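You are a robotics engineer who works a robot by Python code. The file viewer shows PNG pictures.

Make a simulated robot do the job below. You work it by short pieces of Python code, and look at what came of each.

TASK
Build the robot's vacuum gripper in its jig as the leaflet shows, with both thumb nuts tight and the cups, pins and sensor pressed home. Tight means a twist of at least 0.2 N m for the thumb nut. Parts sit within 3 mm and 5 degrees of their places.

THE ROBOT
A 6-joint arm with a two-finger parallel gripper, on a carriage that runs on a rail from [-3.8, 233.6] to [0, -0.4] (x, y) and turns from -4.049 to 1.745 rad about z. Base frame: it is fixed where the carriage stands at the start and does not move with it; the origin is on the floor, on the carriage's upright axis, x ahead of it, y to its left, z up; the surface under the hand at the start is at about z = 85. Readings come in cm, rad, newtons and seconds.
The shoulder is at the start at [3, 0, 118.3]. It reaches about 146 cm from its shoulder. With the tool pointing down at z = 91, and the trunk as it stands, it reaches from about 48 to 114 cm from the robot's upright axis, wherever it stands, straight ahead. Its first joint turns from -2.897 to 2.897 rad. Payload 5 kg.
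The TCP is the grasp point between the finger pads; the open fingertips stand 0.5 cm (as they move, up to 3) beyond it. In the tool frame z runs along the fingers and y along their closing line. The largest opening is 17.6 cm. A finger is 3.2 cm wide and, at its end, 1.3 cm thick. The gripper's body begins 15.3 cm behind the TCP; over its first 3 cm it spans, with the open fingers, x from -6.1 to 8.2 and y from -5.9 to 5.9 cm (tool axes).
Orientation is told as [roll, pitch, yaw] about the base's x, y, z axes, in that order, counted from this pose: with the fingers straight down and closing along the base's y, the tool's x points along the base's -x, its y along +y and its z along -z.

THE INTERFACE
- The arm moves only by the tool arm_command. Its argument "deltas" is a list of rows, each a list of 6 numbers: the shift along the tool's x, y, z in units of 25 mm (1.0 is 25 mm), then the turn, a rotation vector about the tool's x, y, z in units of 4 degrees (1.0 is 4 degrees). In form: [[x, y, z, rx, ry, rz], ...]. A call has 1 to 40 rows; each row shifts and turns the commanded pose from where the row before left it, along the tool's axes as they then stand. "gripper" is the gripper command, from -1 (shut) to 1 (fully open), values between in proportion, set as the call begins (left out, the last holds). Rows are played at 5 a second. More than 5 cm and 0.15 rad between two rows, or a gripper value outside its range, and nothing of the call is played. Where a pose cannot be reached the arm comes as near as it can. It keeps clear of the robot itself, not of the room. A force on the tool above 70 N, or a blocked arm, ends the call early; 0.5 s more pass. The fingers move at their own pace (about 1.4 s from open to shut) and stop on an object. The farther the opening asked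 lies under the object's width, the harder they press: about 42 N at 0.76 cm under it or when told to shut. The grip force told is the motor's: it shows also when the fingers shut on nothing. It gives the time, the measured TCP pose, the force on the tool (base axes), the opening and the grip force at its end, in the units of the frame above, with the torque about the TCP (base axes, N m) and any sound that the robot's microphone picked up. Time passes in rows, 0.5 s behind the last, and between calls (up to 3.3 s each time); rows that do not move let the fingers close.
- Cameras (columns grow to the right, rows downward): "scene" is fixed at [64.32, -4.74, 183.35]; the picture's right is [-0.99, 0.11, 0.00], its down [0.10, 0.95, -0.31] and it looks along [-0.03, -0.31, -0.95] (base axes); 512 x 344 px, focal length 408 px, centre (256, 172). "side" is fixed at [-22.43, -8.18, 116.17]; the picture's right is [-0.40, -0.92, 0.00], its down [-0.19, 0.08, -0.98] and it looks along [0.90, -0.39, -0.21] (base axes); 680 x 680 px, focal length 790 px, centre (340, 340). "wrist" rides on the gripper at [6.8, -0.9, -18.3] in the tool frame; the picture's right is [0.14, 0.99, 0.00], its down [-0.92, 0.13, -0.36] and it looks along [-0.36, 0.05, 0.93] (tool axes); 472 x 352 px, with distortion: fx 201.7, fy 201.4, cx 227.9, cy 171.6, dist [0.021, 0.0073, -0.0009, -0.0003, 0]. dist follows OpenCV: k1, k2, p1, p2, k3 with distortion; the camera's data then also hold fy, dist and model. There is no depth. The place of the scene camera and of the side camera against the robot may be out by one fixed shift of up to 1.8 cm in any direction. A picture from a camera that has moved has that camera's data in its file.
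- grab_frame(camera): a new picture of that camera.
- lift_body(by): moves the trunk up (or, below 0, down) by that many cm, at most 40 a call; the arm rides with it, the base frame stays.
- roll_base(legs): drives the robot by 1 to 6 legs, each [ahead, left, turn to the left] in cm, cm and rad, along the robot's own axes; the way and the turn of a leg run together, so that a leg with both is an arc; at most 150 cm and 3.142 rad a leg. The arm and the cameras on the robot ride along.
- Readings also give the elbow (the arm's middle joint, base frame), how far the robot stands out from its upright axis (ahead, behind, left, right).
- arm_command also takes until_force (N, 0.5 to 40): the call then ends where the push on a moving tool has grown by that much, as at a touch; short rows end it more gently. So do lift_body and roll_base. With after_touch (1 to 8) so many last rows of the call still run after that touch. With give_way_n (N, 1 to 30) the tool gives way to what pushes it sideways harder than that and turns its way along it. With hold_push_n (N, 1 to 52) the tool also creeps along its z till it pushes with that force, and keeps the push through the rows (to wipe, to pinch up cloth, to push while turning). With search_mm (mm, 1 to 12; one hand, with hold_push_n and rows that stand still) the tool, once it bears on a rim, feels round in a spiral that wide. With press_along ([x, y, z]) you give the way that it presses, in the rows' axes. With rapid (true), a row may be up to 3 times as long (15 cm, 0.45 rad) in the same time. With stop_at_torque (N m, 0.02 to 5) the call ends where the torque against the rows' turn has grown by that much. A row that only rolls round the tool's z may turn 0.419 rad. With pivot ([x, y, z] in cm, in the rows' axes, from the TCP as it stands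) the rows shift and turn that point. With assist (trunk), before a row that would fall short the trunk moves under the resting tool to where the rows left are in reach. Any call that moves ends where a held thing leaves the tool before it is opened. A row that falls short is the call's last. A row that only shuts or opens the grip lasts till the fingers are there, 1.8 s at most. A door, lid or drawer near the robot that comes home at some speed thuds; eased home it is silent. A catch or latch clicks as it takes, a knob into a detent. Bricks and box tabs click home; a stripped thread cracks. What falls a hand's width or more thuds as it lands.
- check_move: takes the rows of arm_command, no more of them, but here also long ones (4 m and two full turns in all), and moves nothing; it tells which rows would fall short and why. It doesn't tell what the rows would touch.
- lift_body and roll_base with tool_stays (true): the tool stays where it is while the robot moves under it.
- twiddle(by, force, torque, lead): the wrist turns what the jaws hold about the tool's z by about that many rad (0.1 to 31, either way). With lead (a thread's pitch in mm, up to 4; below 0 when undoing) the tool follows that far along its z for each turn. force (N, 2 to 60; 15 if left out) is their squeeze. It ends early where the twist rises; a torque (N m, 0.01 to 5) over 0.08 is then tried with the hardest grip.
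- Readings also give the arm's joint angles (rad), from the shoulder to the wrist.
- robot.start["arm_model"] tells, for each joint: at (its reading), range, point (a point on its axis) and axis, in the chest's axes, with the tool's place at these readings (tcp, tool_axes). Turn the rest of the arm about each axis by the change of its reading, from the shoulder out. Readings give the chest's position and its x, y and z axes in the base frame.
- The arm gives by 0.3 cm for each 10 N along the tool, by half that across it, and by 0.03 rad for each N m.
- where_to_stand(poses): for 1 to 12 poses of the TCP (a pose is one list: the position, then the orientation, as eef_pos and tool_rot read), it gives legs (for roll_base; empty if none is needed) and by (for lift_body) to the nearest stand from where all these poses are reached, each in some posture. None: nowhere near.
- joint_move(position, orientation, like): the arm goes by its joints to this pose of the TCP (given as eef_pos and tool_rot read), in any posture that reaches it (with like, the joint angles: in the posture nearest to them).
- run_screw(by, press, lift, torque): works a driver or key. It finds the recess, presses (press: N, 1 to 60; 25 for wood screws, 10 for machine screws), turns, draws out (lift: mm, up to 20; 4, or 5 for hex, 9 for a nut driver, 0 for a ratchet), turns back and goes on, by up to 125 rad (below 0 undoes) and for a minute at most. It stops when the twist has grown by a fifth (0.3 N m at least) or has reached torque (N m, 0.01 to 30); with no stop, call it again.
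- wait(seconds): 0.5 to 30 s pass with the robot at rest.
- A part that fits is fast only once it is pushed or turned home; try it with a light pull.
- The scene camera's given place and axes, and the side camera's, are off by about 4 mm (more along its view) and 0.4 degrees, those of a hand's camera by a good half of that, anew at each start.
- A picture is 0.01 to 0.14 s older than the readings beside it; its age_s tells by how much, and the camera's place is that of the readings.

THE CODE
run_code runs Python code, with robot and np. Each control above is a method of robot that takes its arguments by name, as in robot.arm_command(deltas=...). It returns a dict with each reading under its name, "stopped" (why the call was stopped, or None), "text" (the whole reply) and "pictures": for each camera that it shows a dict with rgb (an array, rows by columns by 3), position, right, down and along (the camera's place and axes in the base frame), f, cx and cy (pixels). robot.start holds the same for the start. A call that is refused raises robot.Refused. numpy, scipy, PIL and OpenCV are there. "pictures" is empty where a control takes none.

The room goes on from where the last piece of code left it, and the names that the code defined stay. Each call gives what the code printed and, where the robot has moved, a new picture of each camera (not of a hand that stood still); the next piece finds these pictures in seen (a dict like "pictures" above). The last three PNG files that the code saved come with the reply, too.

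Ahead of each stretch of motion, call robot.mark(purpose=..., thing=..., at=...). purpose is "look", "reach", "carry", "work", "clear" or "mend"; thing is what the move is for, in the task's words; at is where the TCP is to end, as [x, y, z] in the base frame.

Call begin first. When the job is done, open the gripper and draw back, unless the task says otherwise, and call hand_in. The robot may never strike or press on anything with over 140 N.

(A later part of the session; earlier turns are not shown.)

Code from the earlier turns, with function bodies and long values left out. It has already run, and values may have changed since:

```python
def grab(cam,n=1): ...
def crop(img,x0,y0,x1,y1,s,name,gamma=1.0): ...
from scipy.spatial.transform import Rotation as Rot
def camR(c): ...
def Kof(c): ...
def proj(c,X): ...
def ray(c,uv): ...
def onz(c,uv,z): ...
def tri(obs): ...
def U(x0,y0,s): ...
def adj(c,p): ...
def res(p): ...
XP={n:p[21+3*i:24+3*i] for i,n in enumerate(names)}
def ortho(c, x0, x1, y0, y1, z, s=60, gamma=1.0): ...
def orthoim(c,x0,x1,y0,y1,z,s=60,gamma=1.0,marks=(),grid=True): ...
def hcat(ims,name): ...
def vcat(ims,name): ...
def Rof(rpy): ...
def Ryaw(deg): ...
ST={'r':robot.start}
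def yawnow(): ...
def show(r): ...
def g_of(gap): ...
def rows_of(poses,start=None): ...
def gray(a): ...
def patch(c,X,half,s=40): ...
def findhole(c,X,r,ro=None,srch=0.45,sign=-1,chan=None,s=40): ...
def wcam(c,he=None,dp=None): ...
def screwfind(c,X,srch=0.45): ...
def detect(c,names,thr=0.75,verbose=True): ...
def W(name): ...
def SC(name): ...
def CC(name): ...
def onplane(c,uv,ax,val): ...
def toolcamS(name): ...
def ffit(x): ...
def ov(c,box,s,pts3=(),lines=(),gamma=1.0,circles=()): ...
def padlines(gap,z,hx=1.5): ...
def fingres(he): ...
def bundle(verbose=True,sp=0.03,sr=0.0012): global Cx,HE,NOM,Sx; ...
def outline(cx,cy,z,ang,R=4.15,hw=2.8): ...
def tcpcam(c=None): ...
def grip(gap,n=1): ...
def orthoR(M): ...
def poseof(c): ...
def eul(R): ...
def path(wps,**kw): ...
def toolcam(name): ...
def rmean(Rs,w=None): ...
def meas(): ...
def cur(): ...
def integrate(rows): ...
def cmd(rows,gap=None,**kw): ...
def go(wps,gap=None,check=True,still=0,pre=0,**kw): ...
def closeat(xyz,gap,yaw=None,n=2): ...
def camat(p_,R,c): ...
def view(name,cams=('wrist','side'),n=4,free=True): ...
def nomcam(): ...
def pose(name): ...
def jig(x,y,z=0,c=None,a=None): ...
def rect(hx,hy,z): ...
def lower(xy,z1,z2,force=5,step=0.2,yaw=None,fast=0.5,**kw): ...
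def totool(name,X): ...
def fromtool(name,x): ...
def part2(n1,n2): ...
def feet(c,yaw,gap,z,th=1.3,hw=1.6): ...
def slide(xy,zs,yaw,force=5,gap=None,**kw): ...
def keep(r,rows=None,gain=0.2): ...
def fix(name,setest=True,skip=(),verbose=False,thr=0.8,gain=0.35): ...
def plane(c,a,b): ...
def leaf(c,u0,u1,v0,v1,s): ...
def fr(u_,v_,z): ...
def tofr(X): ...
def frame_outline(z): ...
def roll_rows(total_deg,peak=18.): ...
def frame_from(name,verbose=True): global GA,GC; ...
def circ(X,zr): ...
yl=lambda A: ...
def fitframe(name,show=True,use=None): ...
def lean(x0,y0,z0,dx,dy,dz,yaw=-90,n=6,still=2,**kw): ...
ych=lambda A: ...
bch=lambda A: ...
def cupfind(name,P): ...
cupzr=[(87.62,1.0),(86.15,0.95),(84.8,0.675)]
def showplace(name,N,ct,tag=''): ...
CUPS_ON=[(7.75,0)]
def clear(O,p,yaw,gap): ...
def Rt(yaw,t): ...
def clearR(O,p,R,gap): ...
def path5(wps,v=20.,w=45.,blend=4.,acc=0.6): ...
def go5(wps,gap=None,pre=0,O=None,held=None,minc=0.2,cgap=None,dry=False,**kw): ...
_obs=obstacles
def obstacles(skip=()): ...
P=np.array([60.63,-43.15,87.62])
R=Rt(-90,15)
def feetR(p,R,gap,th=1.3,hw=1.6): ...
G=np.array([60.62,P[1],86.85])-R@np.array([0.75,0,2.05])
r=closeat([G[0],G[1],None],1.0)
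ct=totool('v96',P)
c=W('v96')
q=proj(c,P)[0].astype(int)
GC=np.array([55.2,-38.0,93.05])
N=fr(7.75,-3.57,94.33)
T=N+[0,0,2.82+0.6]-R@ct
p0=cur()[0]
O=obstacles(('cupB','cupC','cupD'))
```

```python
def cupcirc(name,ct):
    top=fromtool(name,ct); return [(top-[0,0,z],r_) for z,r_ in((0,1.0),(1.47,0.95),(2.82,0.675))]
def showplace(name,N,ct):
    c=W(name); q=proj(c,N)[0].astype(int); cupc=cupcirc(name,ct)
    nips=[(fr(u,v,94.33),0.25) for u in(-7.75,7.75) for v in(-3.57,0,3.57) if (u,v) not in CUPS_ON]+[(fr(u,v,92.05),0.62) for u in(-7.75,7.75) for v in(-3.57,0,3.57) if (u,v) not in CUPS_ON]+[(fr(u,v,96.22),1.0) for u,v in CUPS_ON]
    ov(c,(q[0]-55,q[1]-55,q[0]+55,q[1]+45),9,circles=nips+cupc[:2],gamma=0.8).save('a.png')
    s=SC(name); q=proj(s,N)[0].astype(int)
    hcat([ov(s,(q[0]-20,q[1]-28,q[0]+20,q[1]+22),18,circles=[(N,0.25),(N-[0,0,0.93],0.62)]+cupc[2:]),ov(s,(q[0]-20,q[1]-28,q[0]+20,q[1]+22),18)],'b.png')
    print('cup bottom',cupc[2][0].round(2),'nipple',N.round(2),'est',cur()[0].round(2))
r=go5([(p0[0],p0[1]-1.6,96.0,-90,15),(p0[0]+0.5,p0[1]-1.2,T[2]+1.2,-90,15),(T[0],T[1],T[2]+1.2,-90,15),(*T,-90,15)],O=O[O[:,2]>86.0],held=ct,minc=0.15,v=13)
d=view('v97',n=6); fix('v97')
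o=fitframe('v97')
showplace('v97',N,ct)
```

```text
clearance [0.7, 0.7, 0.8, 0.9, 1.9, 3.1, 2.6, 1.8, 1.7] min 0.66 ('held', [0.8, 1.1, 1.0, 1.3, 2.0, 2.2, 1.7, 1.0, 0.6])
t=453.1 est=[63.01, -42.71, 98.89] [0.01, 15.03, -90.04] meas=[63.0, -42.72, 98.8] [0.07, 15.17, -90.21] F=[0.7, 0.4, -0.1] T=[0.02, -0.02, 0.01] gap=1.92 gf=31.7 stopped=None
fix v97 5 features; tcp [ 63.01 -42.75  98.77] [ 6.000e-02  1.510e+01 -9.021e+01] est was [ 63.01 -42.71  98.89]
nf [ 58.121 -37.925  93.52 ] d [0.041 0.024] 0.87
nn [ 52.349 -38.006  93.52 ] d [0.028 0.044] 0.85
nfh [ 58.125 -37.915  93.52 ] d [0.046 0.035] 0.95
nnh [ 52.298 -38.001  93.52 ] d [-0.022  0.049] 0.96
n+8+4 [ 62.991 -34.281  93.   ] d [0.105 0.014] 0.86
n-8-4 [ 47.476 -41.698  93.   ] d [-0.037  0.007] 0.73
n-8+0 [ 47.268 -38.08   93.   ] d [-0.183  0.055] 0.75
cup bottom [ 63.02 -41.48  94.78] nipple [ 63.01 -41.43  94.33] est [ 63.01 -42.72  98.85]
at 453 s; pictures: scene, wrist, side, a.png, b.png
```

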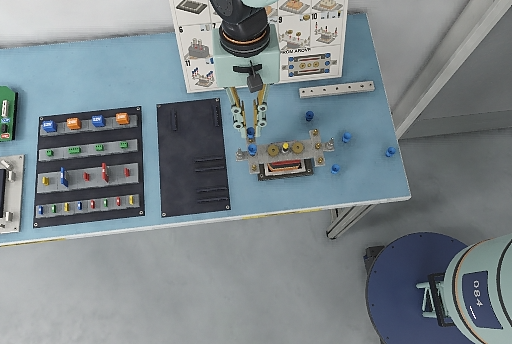

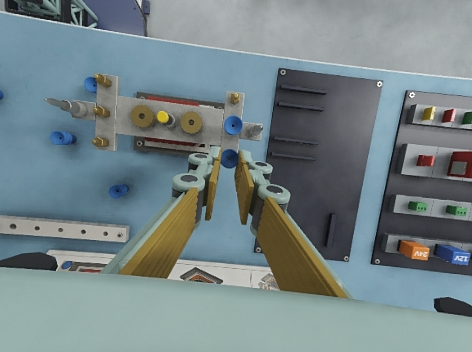

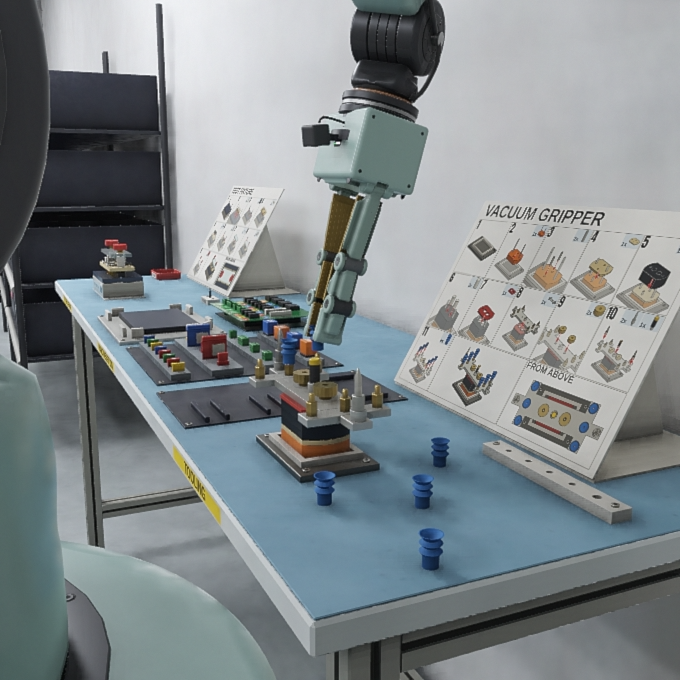

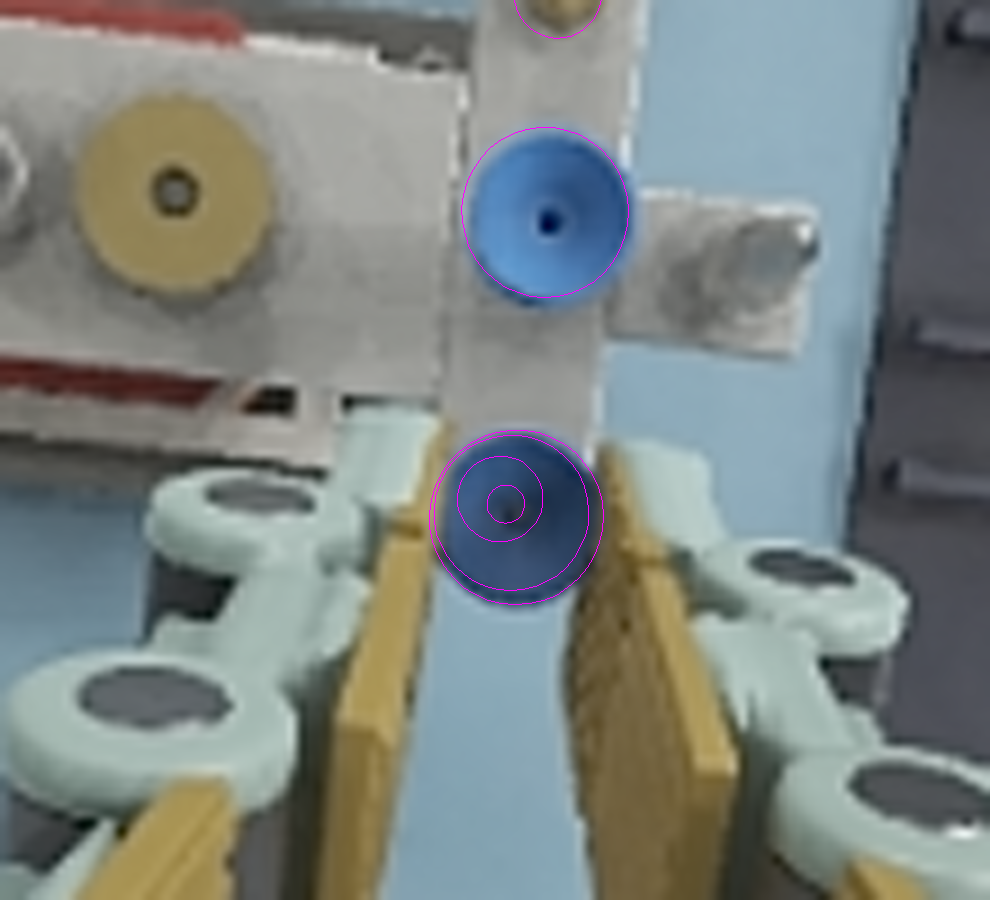

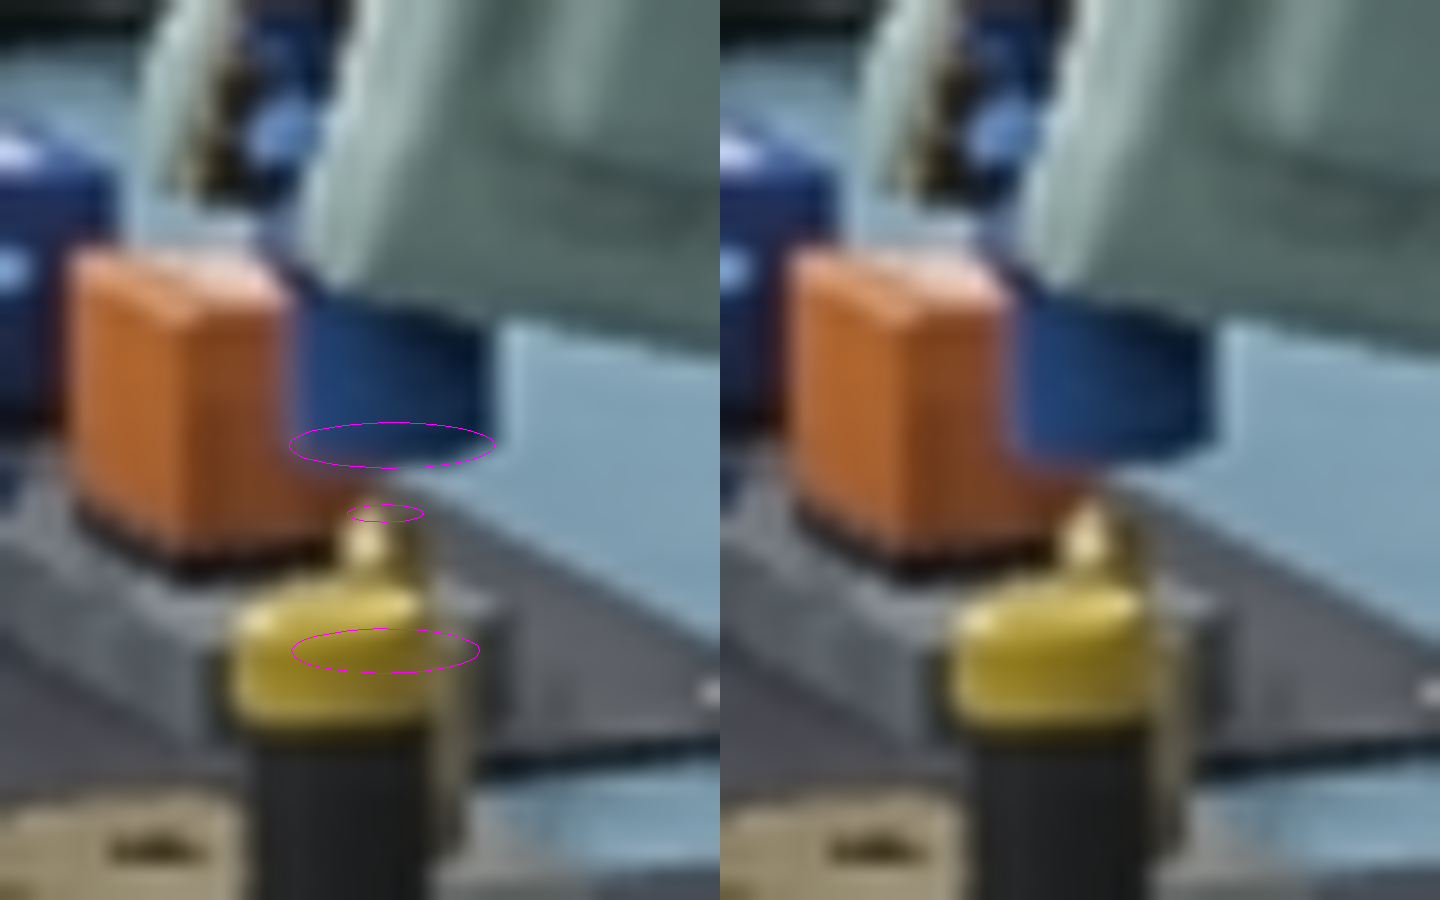

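```python
def slideR(xy,zs,Q,force=4,gap=None):
    p_,R_=cur(); poses=[]; z=p_[2]
    for z2,st in zs:
        m=max(1,int(np.ceil((z-z2)/st-1e-6)))
        for k in range(1,m+1): poses.append((np.array([xy[0],xy[1],z+(z2-z)*k/m]),Q))
        z=z2
    return cmd(rows_of(poses),gap,until_force=force)
def leanR(a,dv,Q,n=7,still=2):
    rows=rows_of([(np.array([a[0]+dv[0]*min(1,1.3*k/n),a[1]+dv[1]*min(1,1.3*k/n),a[2]+dv[2]*k/n]),Q) for k in range(1,n+1)])+[[0.]*6]*still
    return cmd(rows)
def seatcup(name,xy,zhome,Q,uv,thing,N):
    r=slideR(xy,[(zhome+1.15,0.23),(zhome+0.36,0.115)],Q,gap=0)
    z=meas()[0][2]; view(name+'a',free=False)
    q=proj(SC(name+'a'),N)[0].astype(int); bx=(q[0]-20,q[1]-28,q[0]+20,q[1]+22)
    ims=[ov(SC(name+'a'),bx,12)]; ok=False
    if z<zhome+0.72:
        dv=(GC-fr(uv[0],uv[1],93.05))[:2]; dv=dv/abs(dv[0])*0.24
        robot.mark(purpose='work',thing=thing,at=[round(float(xy[0]),2),round(float(xy[1]),2),round(float(zhome),2)])
        z0=cur()[0][2]
        r=leanR([xy[0],xy[1],z0],[dv[0],dv[1],zhome-0.45-z0],Q)
        view(name+'b',free=False); ims.append(ov(SC(name+'b'),bx,12))
        if 'snap' in str(r.get('heard','')):
            up=max(0.3,0.033*r['mean force'][2]+0.16)
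            r=leanR(cur()[0],[-0.78*dv[0],-0.78*dv[1],up],Q,n=3)
            view(name+'c',free=False); ims.append(ov(SC(name+'c'),bx,12)); ok=True
    hcat(ims,'a.png'); return ok
ok=seatcup('v98',(63.04,-42.68),97.42,R,(7.75,-3.57),'second cup',N); print(ok)
ov(SC('v98c' if ok else 'v98a'),(240,325,420,485),6).save('b.png')
```

```text
t=455.4 est=[63.04, -42.68, 98.06] [0.0, 15.0, -90.0] meas=[63.05, -42.7, 98.06] [0.0, 15.1, -90.1] F=[-0.6, -1.1, -0.2] T=[-0.02, 0.02, 0.0] gap=1.92 gf=31.9 stopped=stopped in row 9: the force on the tool changed by as much as was aske
t=457.2 est=[62.8, -42.57, 96.97] [0.0, 15.0, -90.0] meas=[62.99, -42.63, 97.46] [0.47, 15.19, -90.17] F=[5.1, 0.0, 12.6] T=[0.14, -0.13, -0.09] gap=1.92 gf=31.8 stopped=None
     {'mean force': [4.75, -1.26, 12.23], 'heard': 'snap'}
t=458.3 est=[62.99, -42.65, 97.52] [-0.02, 15.04, -90.03] meas=[62.99, -42.61, 97.44] [-0.08, 15.21, -90.13] F=[-2.5, 0.8, -0.3] T=[-0.03, 0.06, 0.02] gap=1.92 gf=31.8 stopped=None
     {'mean force': [-2.49, 0.56, 0.14]}
True
at 458 s; pictures: scene, wrist, side, a.png, b.png
```

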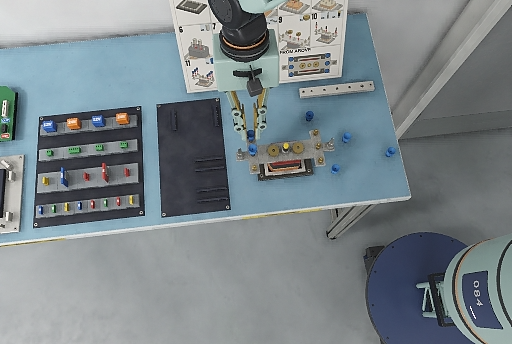

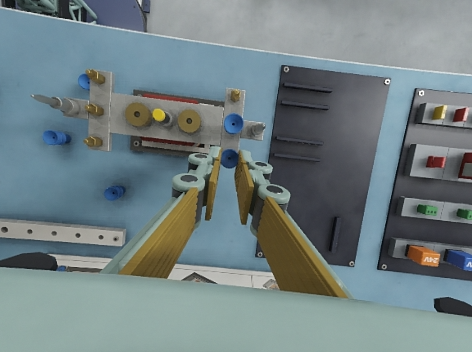

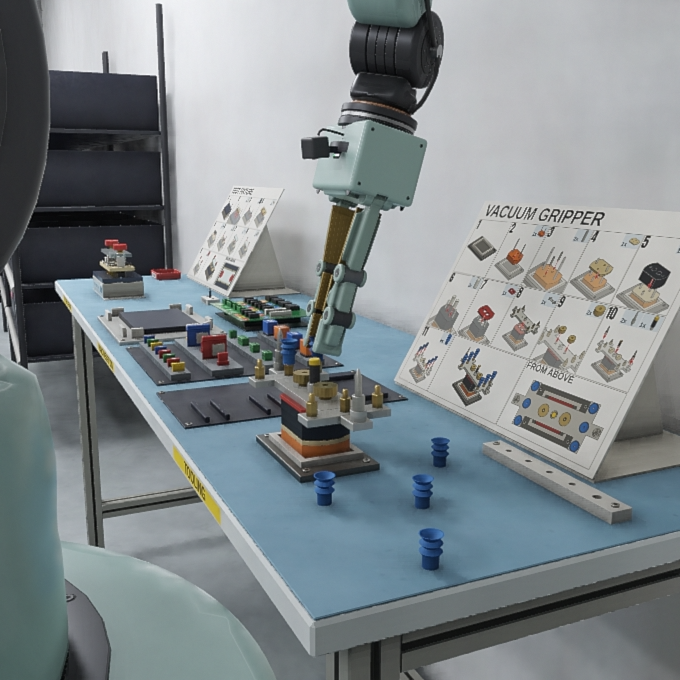

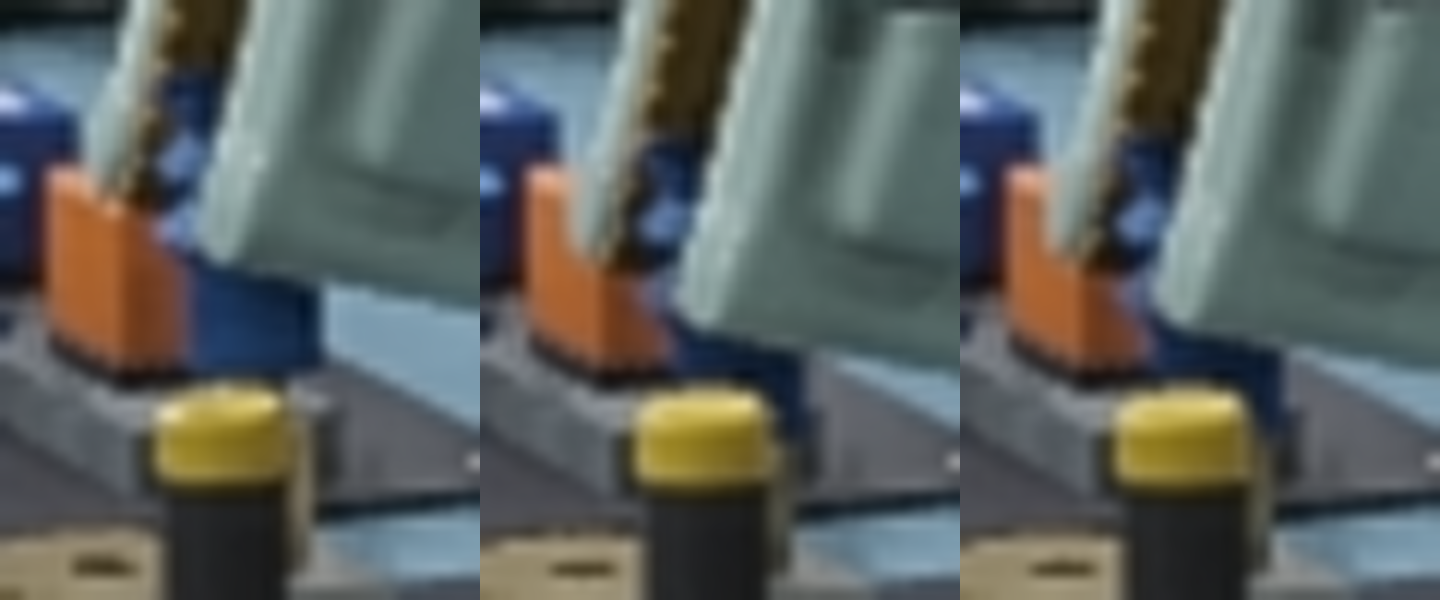

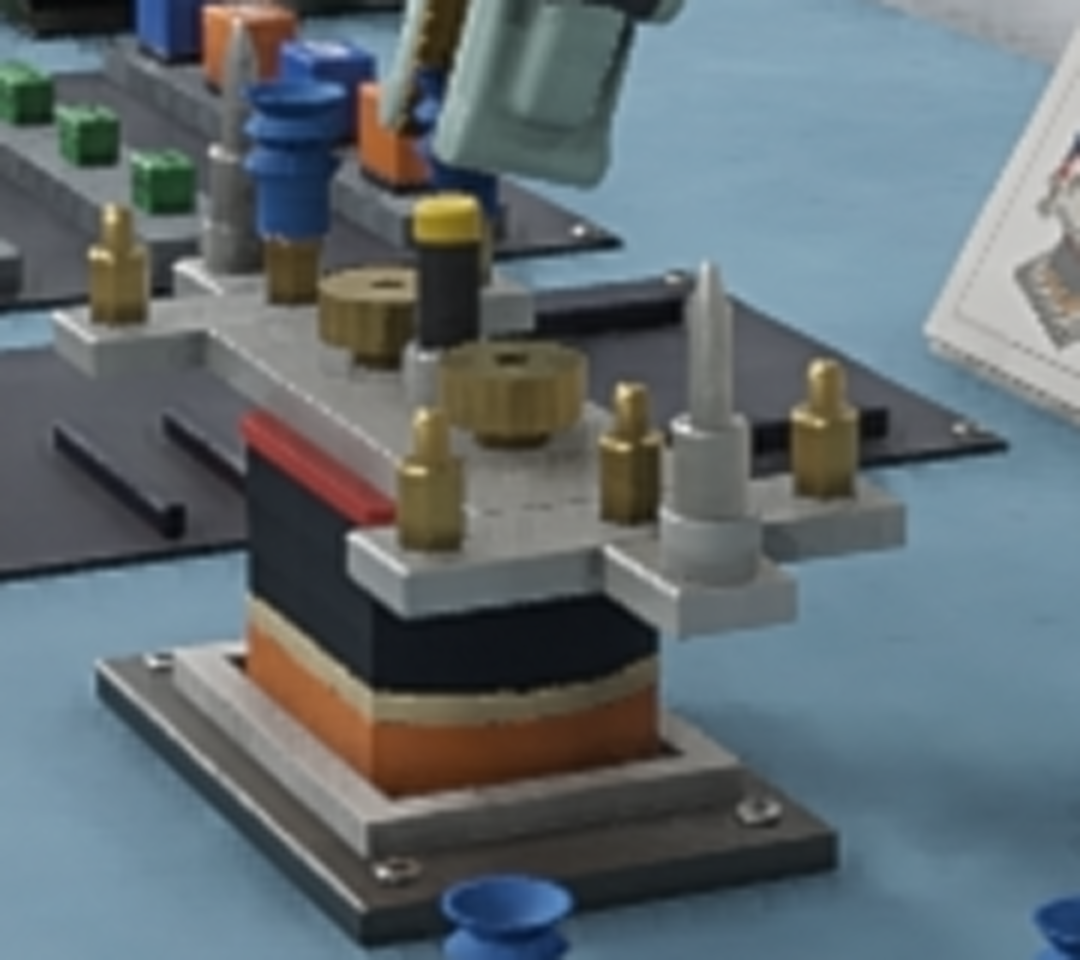

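```python
r=leanR(cur()[0],[-0.06,0,0.12],R,n=1)
fz=r['mean force'][2]
view('v98d',free=False)
q=proj(SC('v98a'),N)[0].astype(int); bx=(q[0]-40,q[1]-28,q[0]+20,q[1]+22)
hcat([ov(SC(n),bx,12) for n in('v98c','v98d')],'c.png')
def gotocup(name,nm,yaw,wps,thing,off=0.,gap=3.1,rest=()):
    P=XP[nm].copy(); P[2]=87.62; Q=Rt(yaw,0); G=np.r_[P[:2]-off*Q[:2,0],88.8]
    robot.mark(purpose='reach',thing=thing,at=G.round(2).tolist())
    r=go5(wps+[(G[0],G[1],95.0,yaw,0),(G[0],G[1],91.5,yaw,0)],gap=gap,pre=1,O=obstacles(rest),w=42)
    view(name,n=6); fix(name)
    Y,H=cupfind(name,P)
    c=W(name); q=proj(c,P)[0].astype(int)
    ov(c,(q[0]-50,q[1]-45,q[0]+50,q[1]+40),9,circles=circ(P,cupzr),lines=feetR(G,Q,gap)).save('a.png')
    ov(SC(name),(240,325,420,485),6).save('b.png')
    return P,Y
if fz<-1.0:
    CUPS_ON.append((7.75,-3.57)); p0=cur()[0]
    robot.mark(purpose='clear',thing='second cup',at=[float(p0[0]),float(p0[1])-1,100.0])
    P,Y=gotocup('v99','cupB',-45,[(p0[0],p0[1]-1.6,100.8,-90,15),(53,-48,99.0,-62,5)],'third cup',rest=('cupC','cupD'))
```

```text
t=459.0 est=[62.93, -42.65, 97.64] [0.0, 15.0, -90.0] meas=[62.87, -42.65, 97.54] [-0.02, 15.07, -90.1] F=[-1.0, 0.0, -3.8] T=[-0.03, 0.07, 0.02] gap=1.92 gf=32.1 stopped=None
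     {'mean force': [-1.35, 0.94, -4.09]}
clearance [0.5, 1.1, 1.5, 2.9, 5.5, 5.7, 3.7, 3.1, 2.4, 2.2] min 0.42 
t=463.1 est=[47.16, -49.09, 91.51] [0.06, -0.02, -44.96] meas=[47.28, -49.18, 91.55] [0.31, -0.12, -44.82] F=[-0.2, 0.3, -1.0] T=[-0.05, -0.02, -0.03] gap=3.15 gf=0.0 stopped=None
fix v99 1 features; tcp [ 47.3  -49.12  91.5 ] [  0.24  -0.1  -44.87] est was [ 47.16 -49.09  91.51]
rim [ 47.019 -49.009  87.62 ] 0.82 hole [ 47.186 -49.088  86.9  ] 0.71
at 463 s; pictures: scene, wrist, side, c.png, a.png, b.png
```

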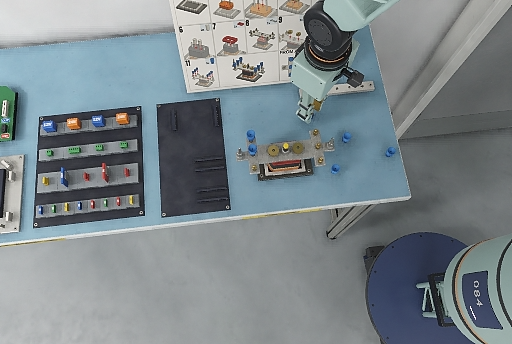

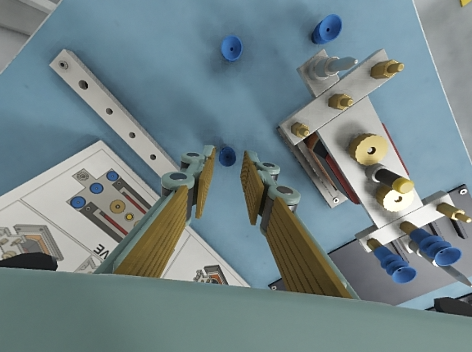

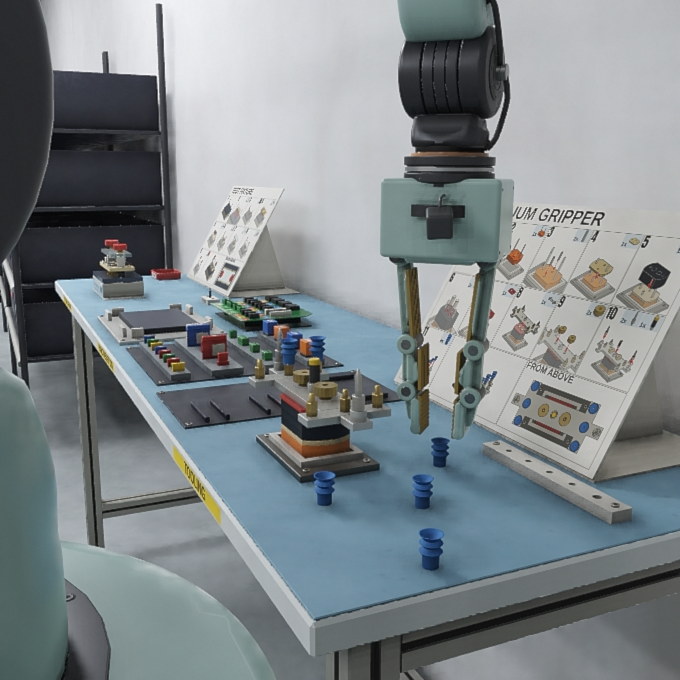

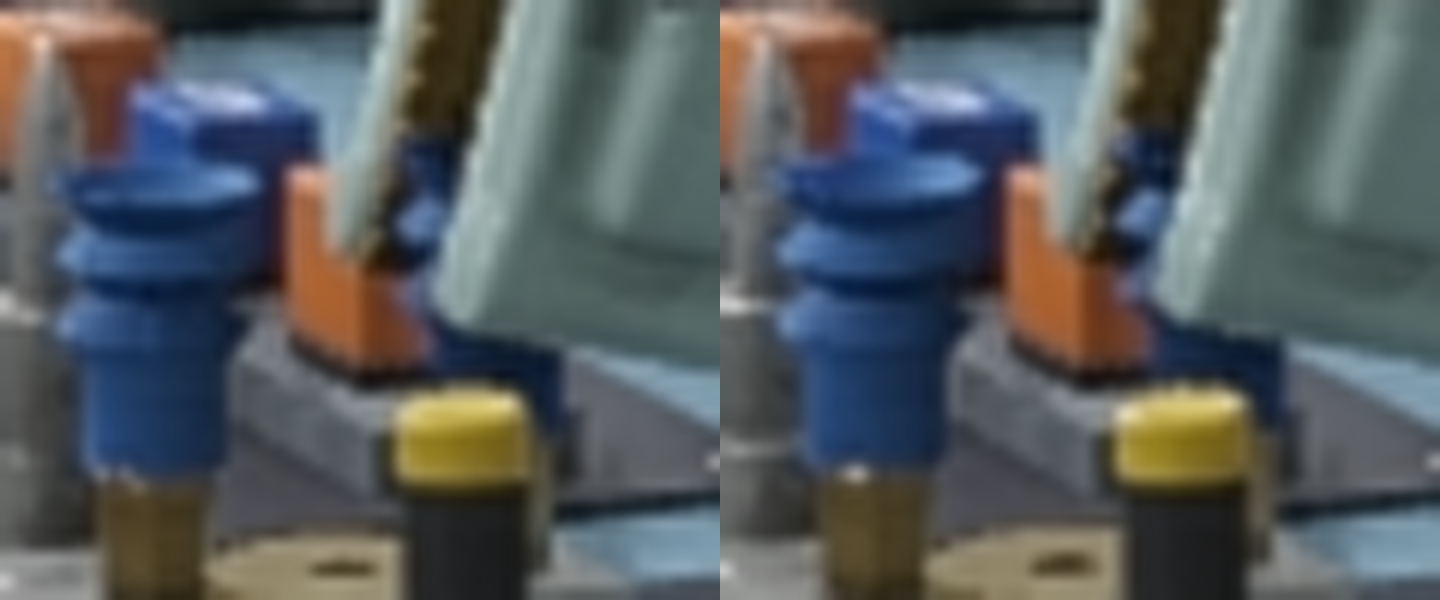

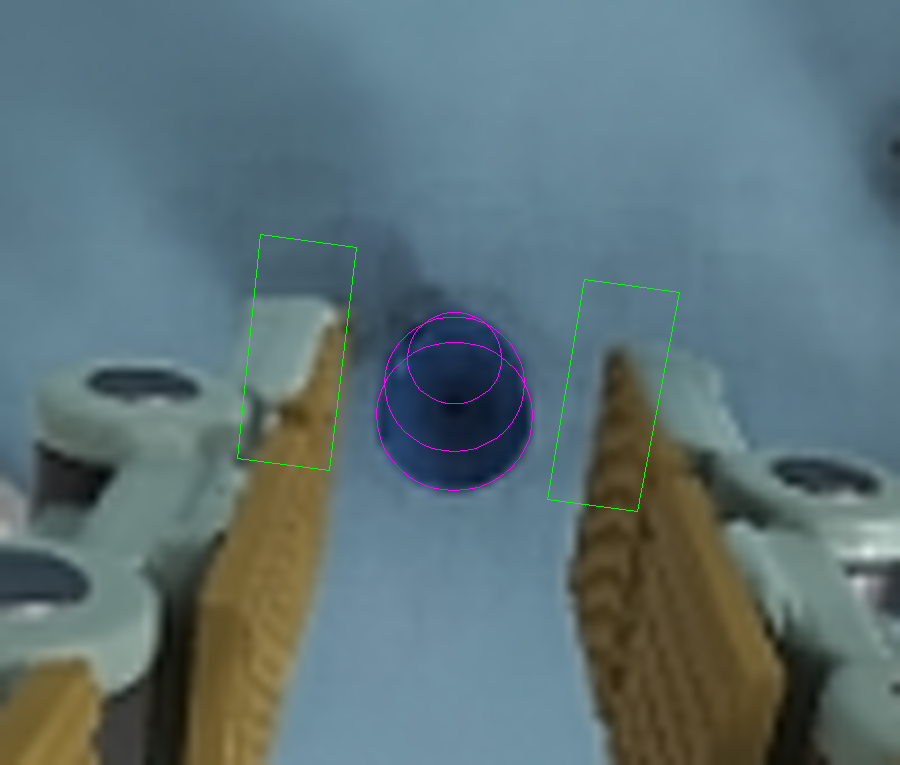

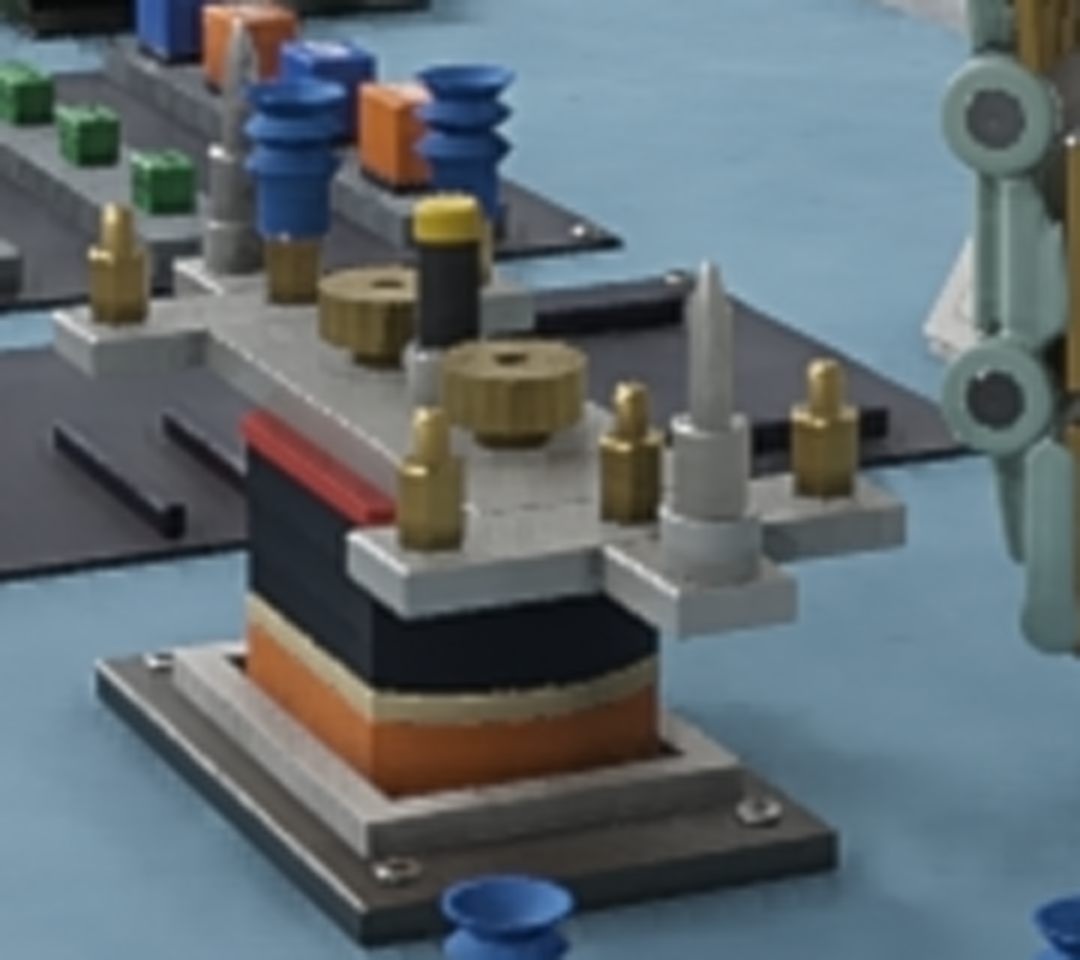

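```python
def gripcup(name,P,yaw,off=0.):
    Q=Rt(yaw,0); G=np.r_[P[:2]-off*Q[:2,0],88.8]
    r=go5([(*G,yaw,0)],gap=2.8)
    r=closeat([G[0],G[1],None],1.0)
    view(name); fix(name)
    ct=totool(name,P); print('cup top in tool',ct); ct[1]=0
    c=W(name); q=proj(c,P)[0].astype(int)
    ov(c,(q[0]-35,q[1]-35,q[0]+35,q[1]+30),10,circles=circ(P,cupzr),gamma=0.7).save('c.png')
    assert 1.6<r['finger_gap']<2.2
    return ct
def carrycup(name,uv,yaw,ct,wf,thing,rest=()):
    N=fr(uv[0],uv[1],94.33); Q=Rt(yaw,0); T=N+[0,0,2.82+0.65]-Q@ct
    robot.mark(purpose='carry',thing=thing,at=(T-[0,0,1.05]).round(2).tolist())
    O=obstacles(rest)
    r=go5(wf(cur()[0],T)+[(*T,yaw,0)],O=O[O[:,2]>86],held=ct,minc=0.3,v=17)
    view(name,n=6); fix(name); fitframe(name); showplace(name,N,ct)
    return N,T
P=np.array([47.11,-49.06,87.62])
ct=gripcup('v100',P,-45)
N,T=carrycup('v101',(-7.75,0),0,ct,lambda p0,T:[(p0[0],p0[1],95.5,-38,0),(T[0]+0.3,-45,100.1,-12,0),(T[0]+0.1,T[1]-0.5,100.1,0,0)],'third cup',rest=('cupC','cupD'))
```

```text
t=464.2 est=[47.11, -49.06, 88.81] [0.06, -0.03, -44.96] meas=[47.12, -49.07, 88.84] [0.32, -0.14, -44.81] F=[-0.3, -0.4, -0.5] T=[0.03, 0.0, 0.0] gap=2.84 gf=0.0 stopped=None
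t=465.4 est=[47.11, -49.06, 88.82] [0.12, -0.05, -44.93] meas=[47.12, -49.06, 88.85] [0.32, -0.15, -44.81] F=[-0.6, 0.5, 0.8] T=[0.03, 0.02, -0.02] gap=1.93 gf=28.9 stopped=None
     {'mean force': [-0.04, -0.03, 0.03]}
fix v100 3 features; tcp [ 47.17 -49.05  88.78] [  0.22  -0.1  -44.82] est was [ 47.11 -49.06  88.82]
cup top in tool [ 0.03784366 -0.05843767  1.1625805 ]
clearance [2.6, 2.5, 2.9, 2.8, 2.2, 2.1, 2.2, 1.3, 1.4, 1.4] min 1.22 ('held', [6.1, 5.5, 5.2, 4.4, 3.5, 2.3, 1.8, 1.7, 1.1, 0.7])
t=467.9 est=[47.52, -38.14, 98.94] [0.01, -0.03, 0.02] meas=[47.65, -38.14, 98.86] [0.07, -0.15, 0.1] F=[0.2, -0.3, -0.4] T=[0.0, 0.0, 0.04] gap=1.9 gf=28.6 stopped=None
fix v101 2 features; tcp [ 47.61 -38.07  98.87] [ 0.1  -0.11  0.08] est was [ 47.52 -38.14  98.94]
nn [ 52.222 -37.953  93.52 ] d [-0.099  0.097] 0.75
nfh [ 58.173 -37.873  93.52 ] d [0.094 0.076] 0.77
nnh [ 52.339 -37.973  93.52 ] d [0.019 0.077] 0.79
n-8-4 [ 47.388 -41.698  93.   ] d [-0.125  0.007] 0.84
n-8+4 [ 47.311 -34.481  93.   ] d [-0.078  0.085] 0.86
cup bottom [ 47.58 -38.07  94.89] nipple [ 47.45 -38.14  94.33] est [ 47.55 -38.11  98.92]
at 468 s; pictures: scene, wrist, side, c.png, a.png, b.png
```

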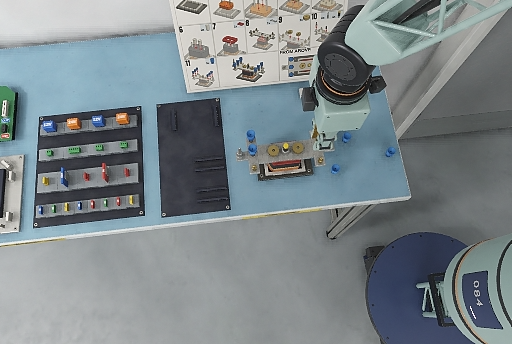

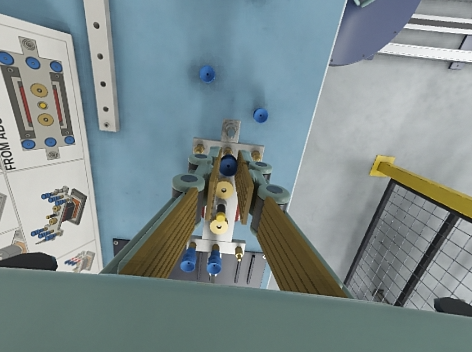

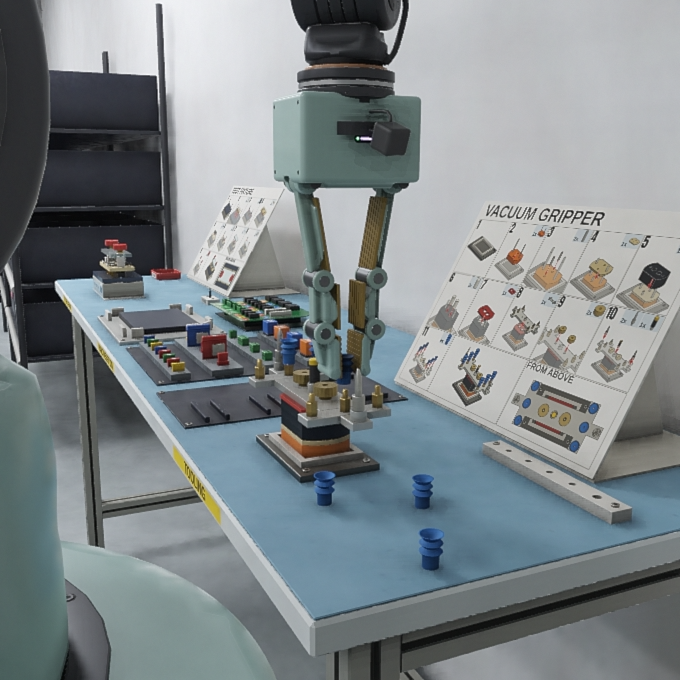

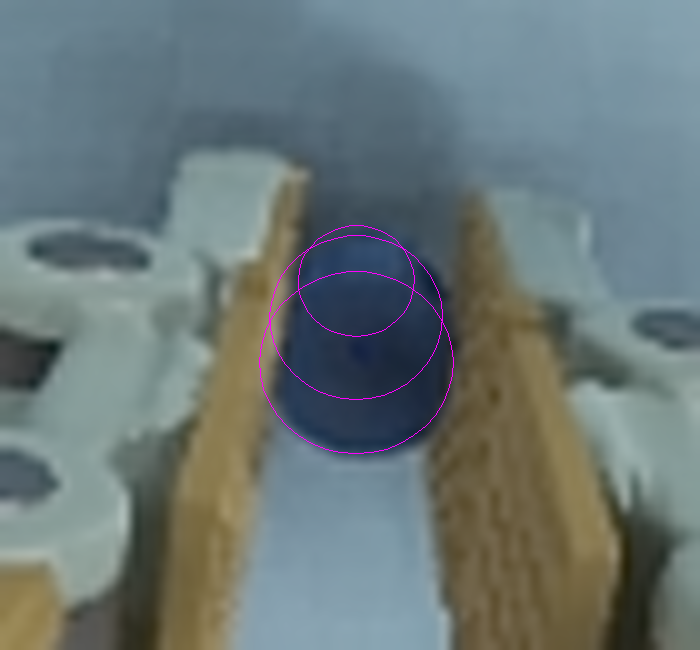

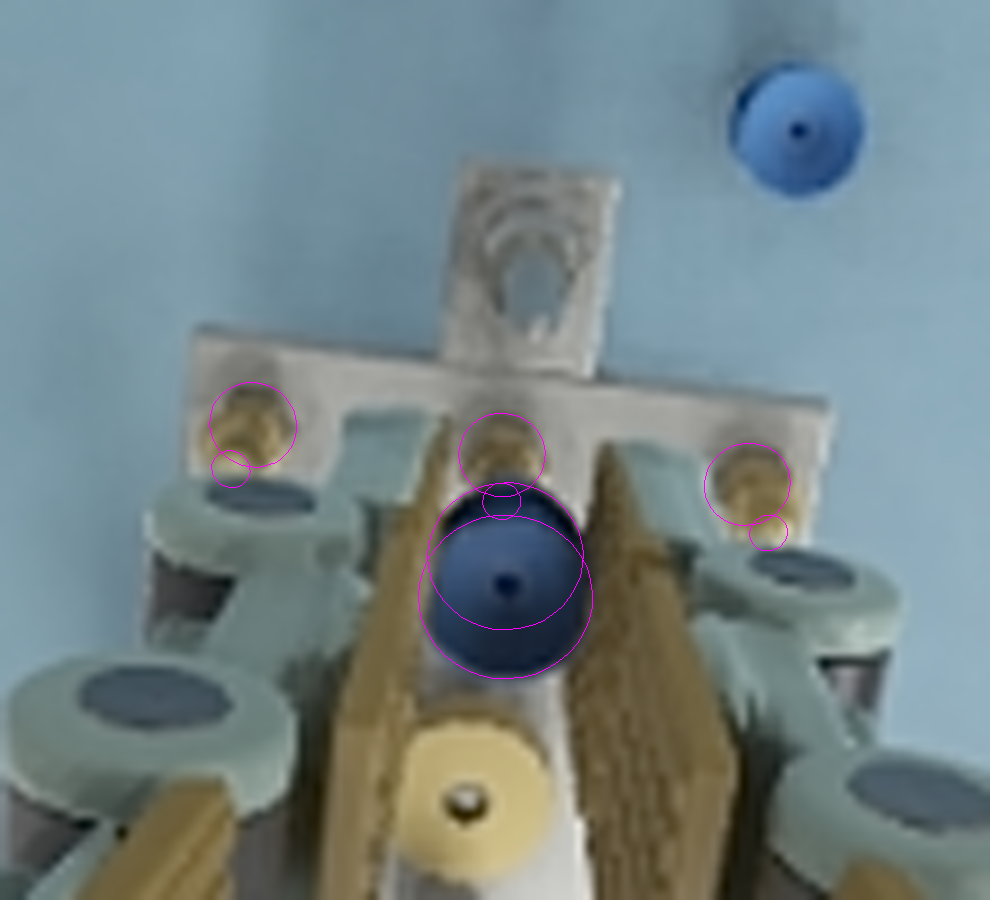

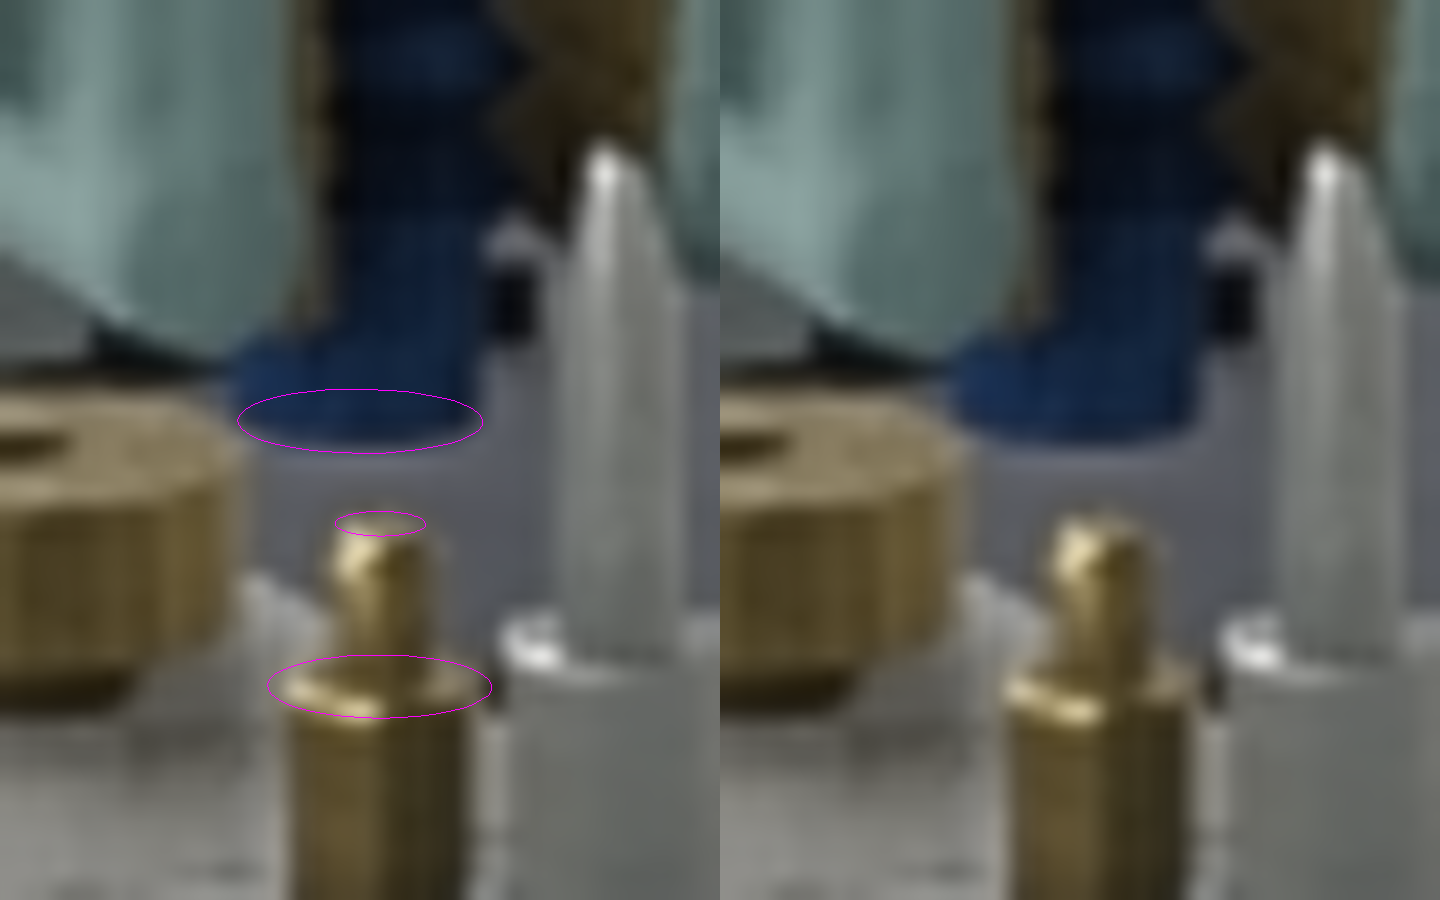

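```python
ok=seatcup('v102',(47.45,-38.16),97.41,Rt(0,0),(-7.75,0),'third cup',N); print(ok)
ov(SC('v102c' if ok else 'v102a'),(240,325,420,485),6).save('b.png')
```

```text
t=470.4 est=[47.45, -38.16, 97.97] [-0.0, 0.0, 0.0] meas=[47.46, -38.08, 97.97] [-0.03, -0.37, 0.05] F=[-0.2, 0.1, 0.7] T=[-0.03, -0.05, 0.01] gap=1.9 gf=28.7 stopped=stopped in row 9: the force on the tool changed by as much as was aske
t=472.2 est=[47.69, -38.16, 96.96] [0.0, 0.0, -0.0] meas=[47.45, -38.1, 97.41] [-0.2, 0.25, 0.14] F=[-5.8, 1.2, 8.0] T=[0.04, 0.1, 0.0] gap=1.9 gf=28.5 stopped=None
     {'mean force': [-5.47, 1.36, 8.41], 'heard': 'snap'}
t=473.3 est=[47.5, -38.16, 97.4] [-0.0, 0.0, 0.0] meas=[47.62, -38.19, 97.51] [-0.32, 0.07, 0.12] F=[1.4, -0.7, -4.1] T=[-0.01, -0.02, 0.0] gap=1.9 gf=28.8 stopped=None
     {'mean force': [0.69, 0.46, -3.91]}
True
at 473 s; pictures: scene, wrist, side, a.png, b.png
```

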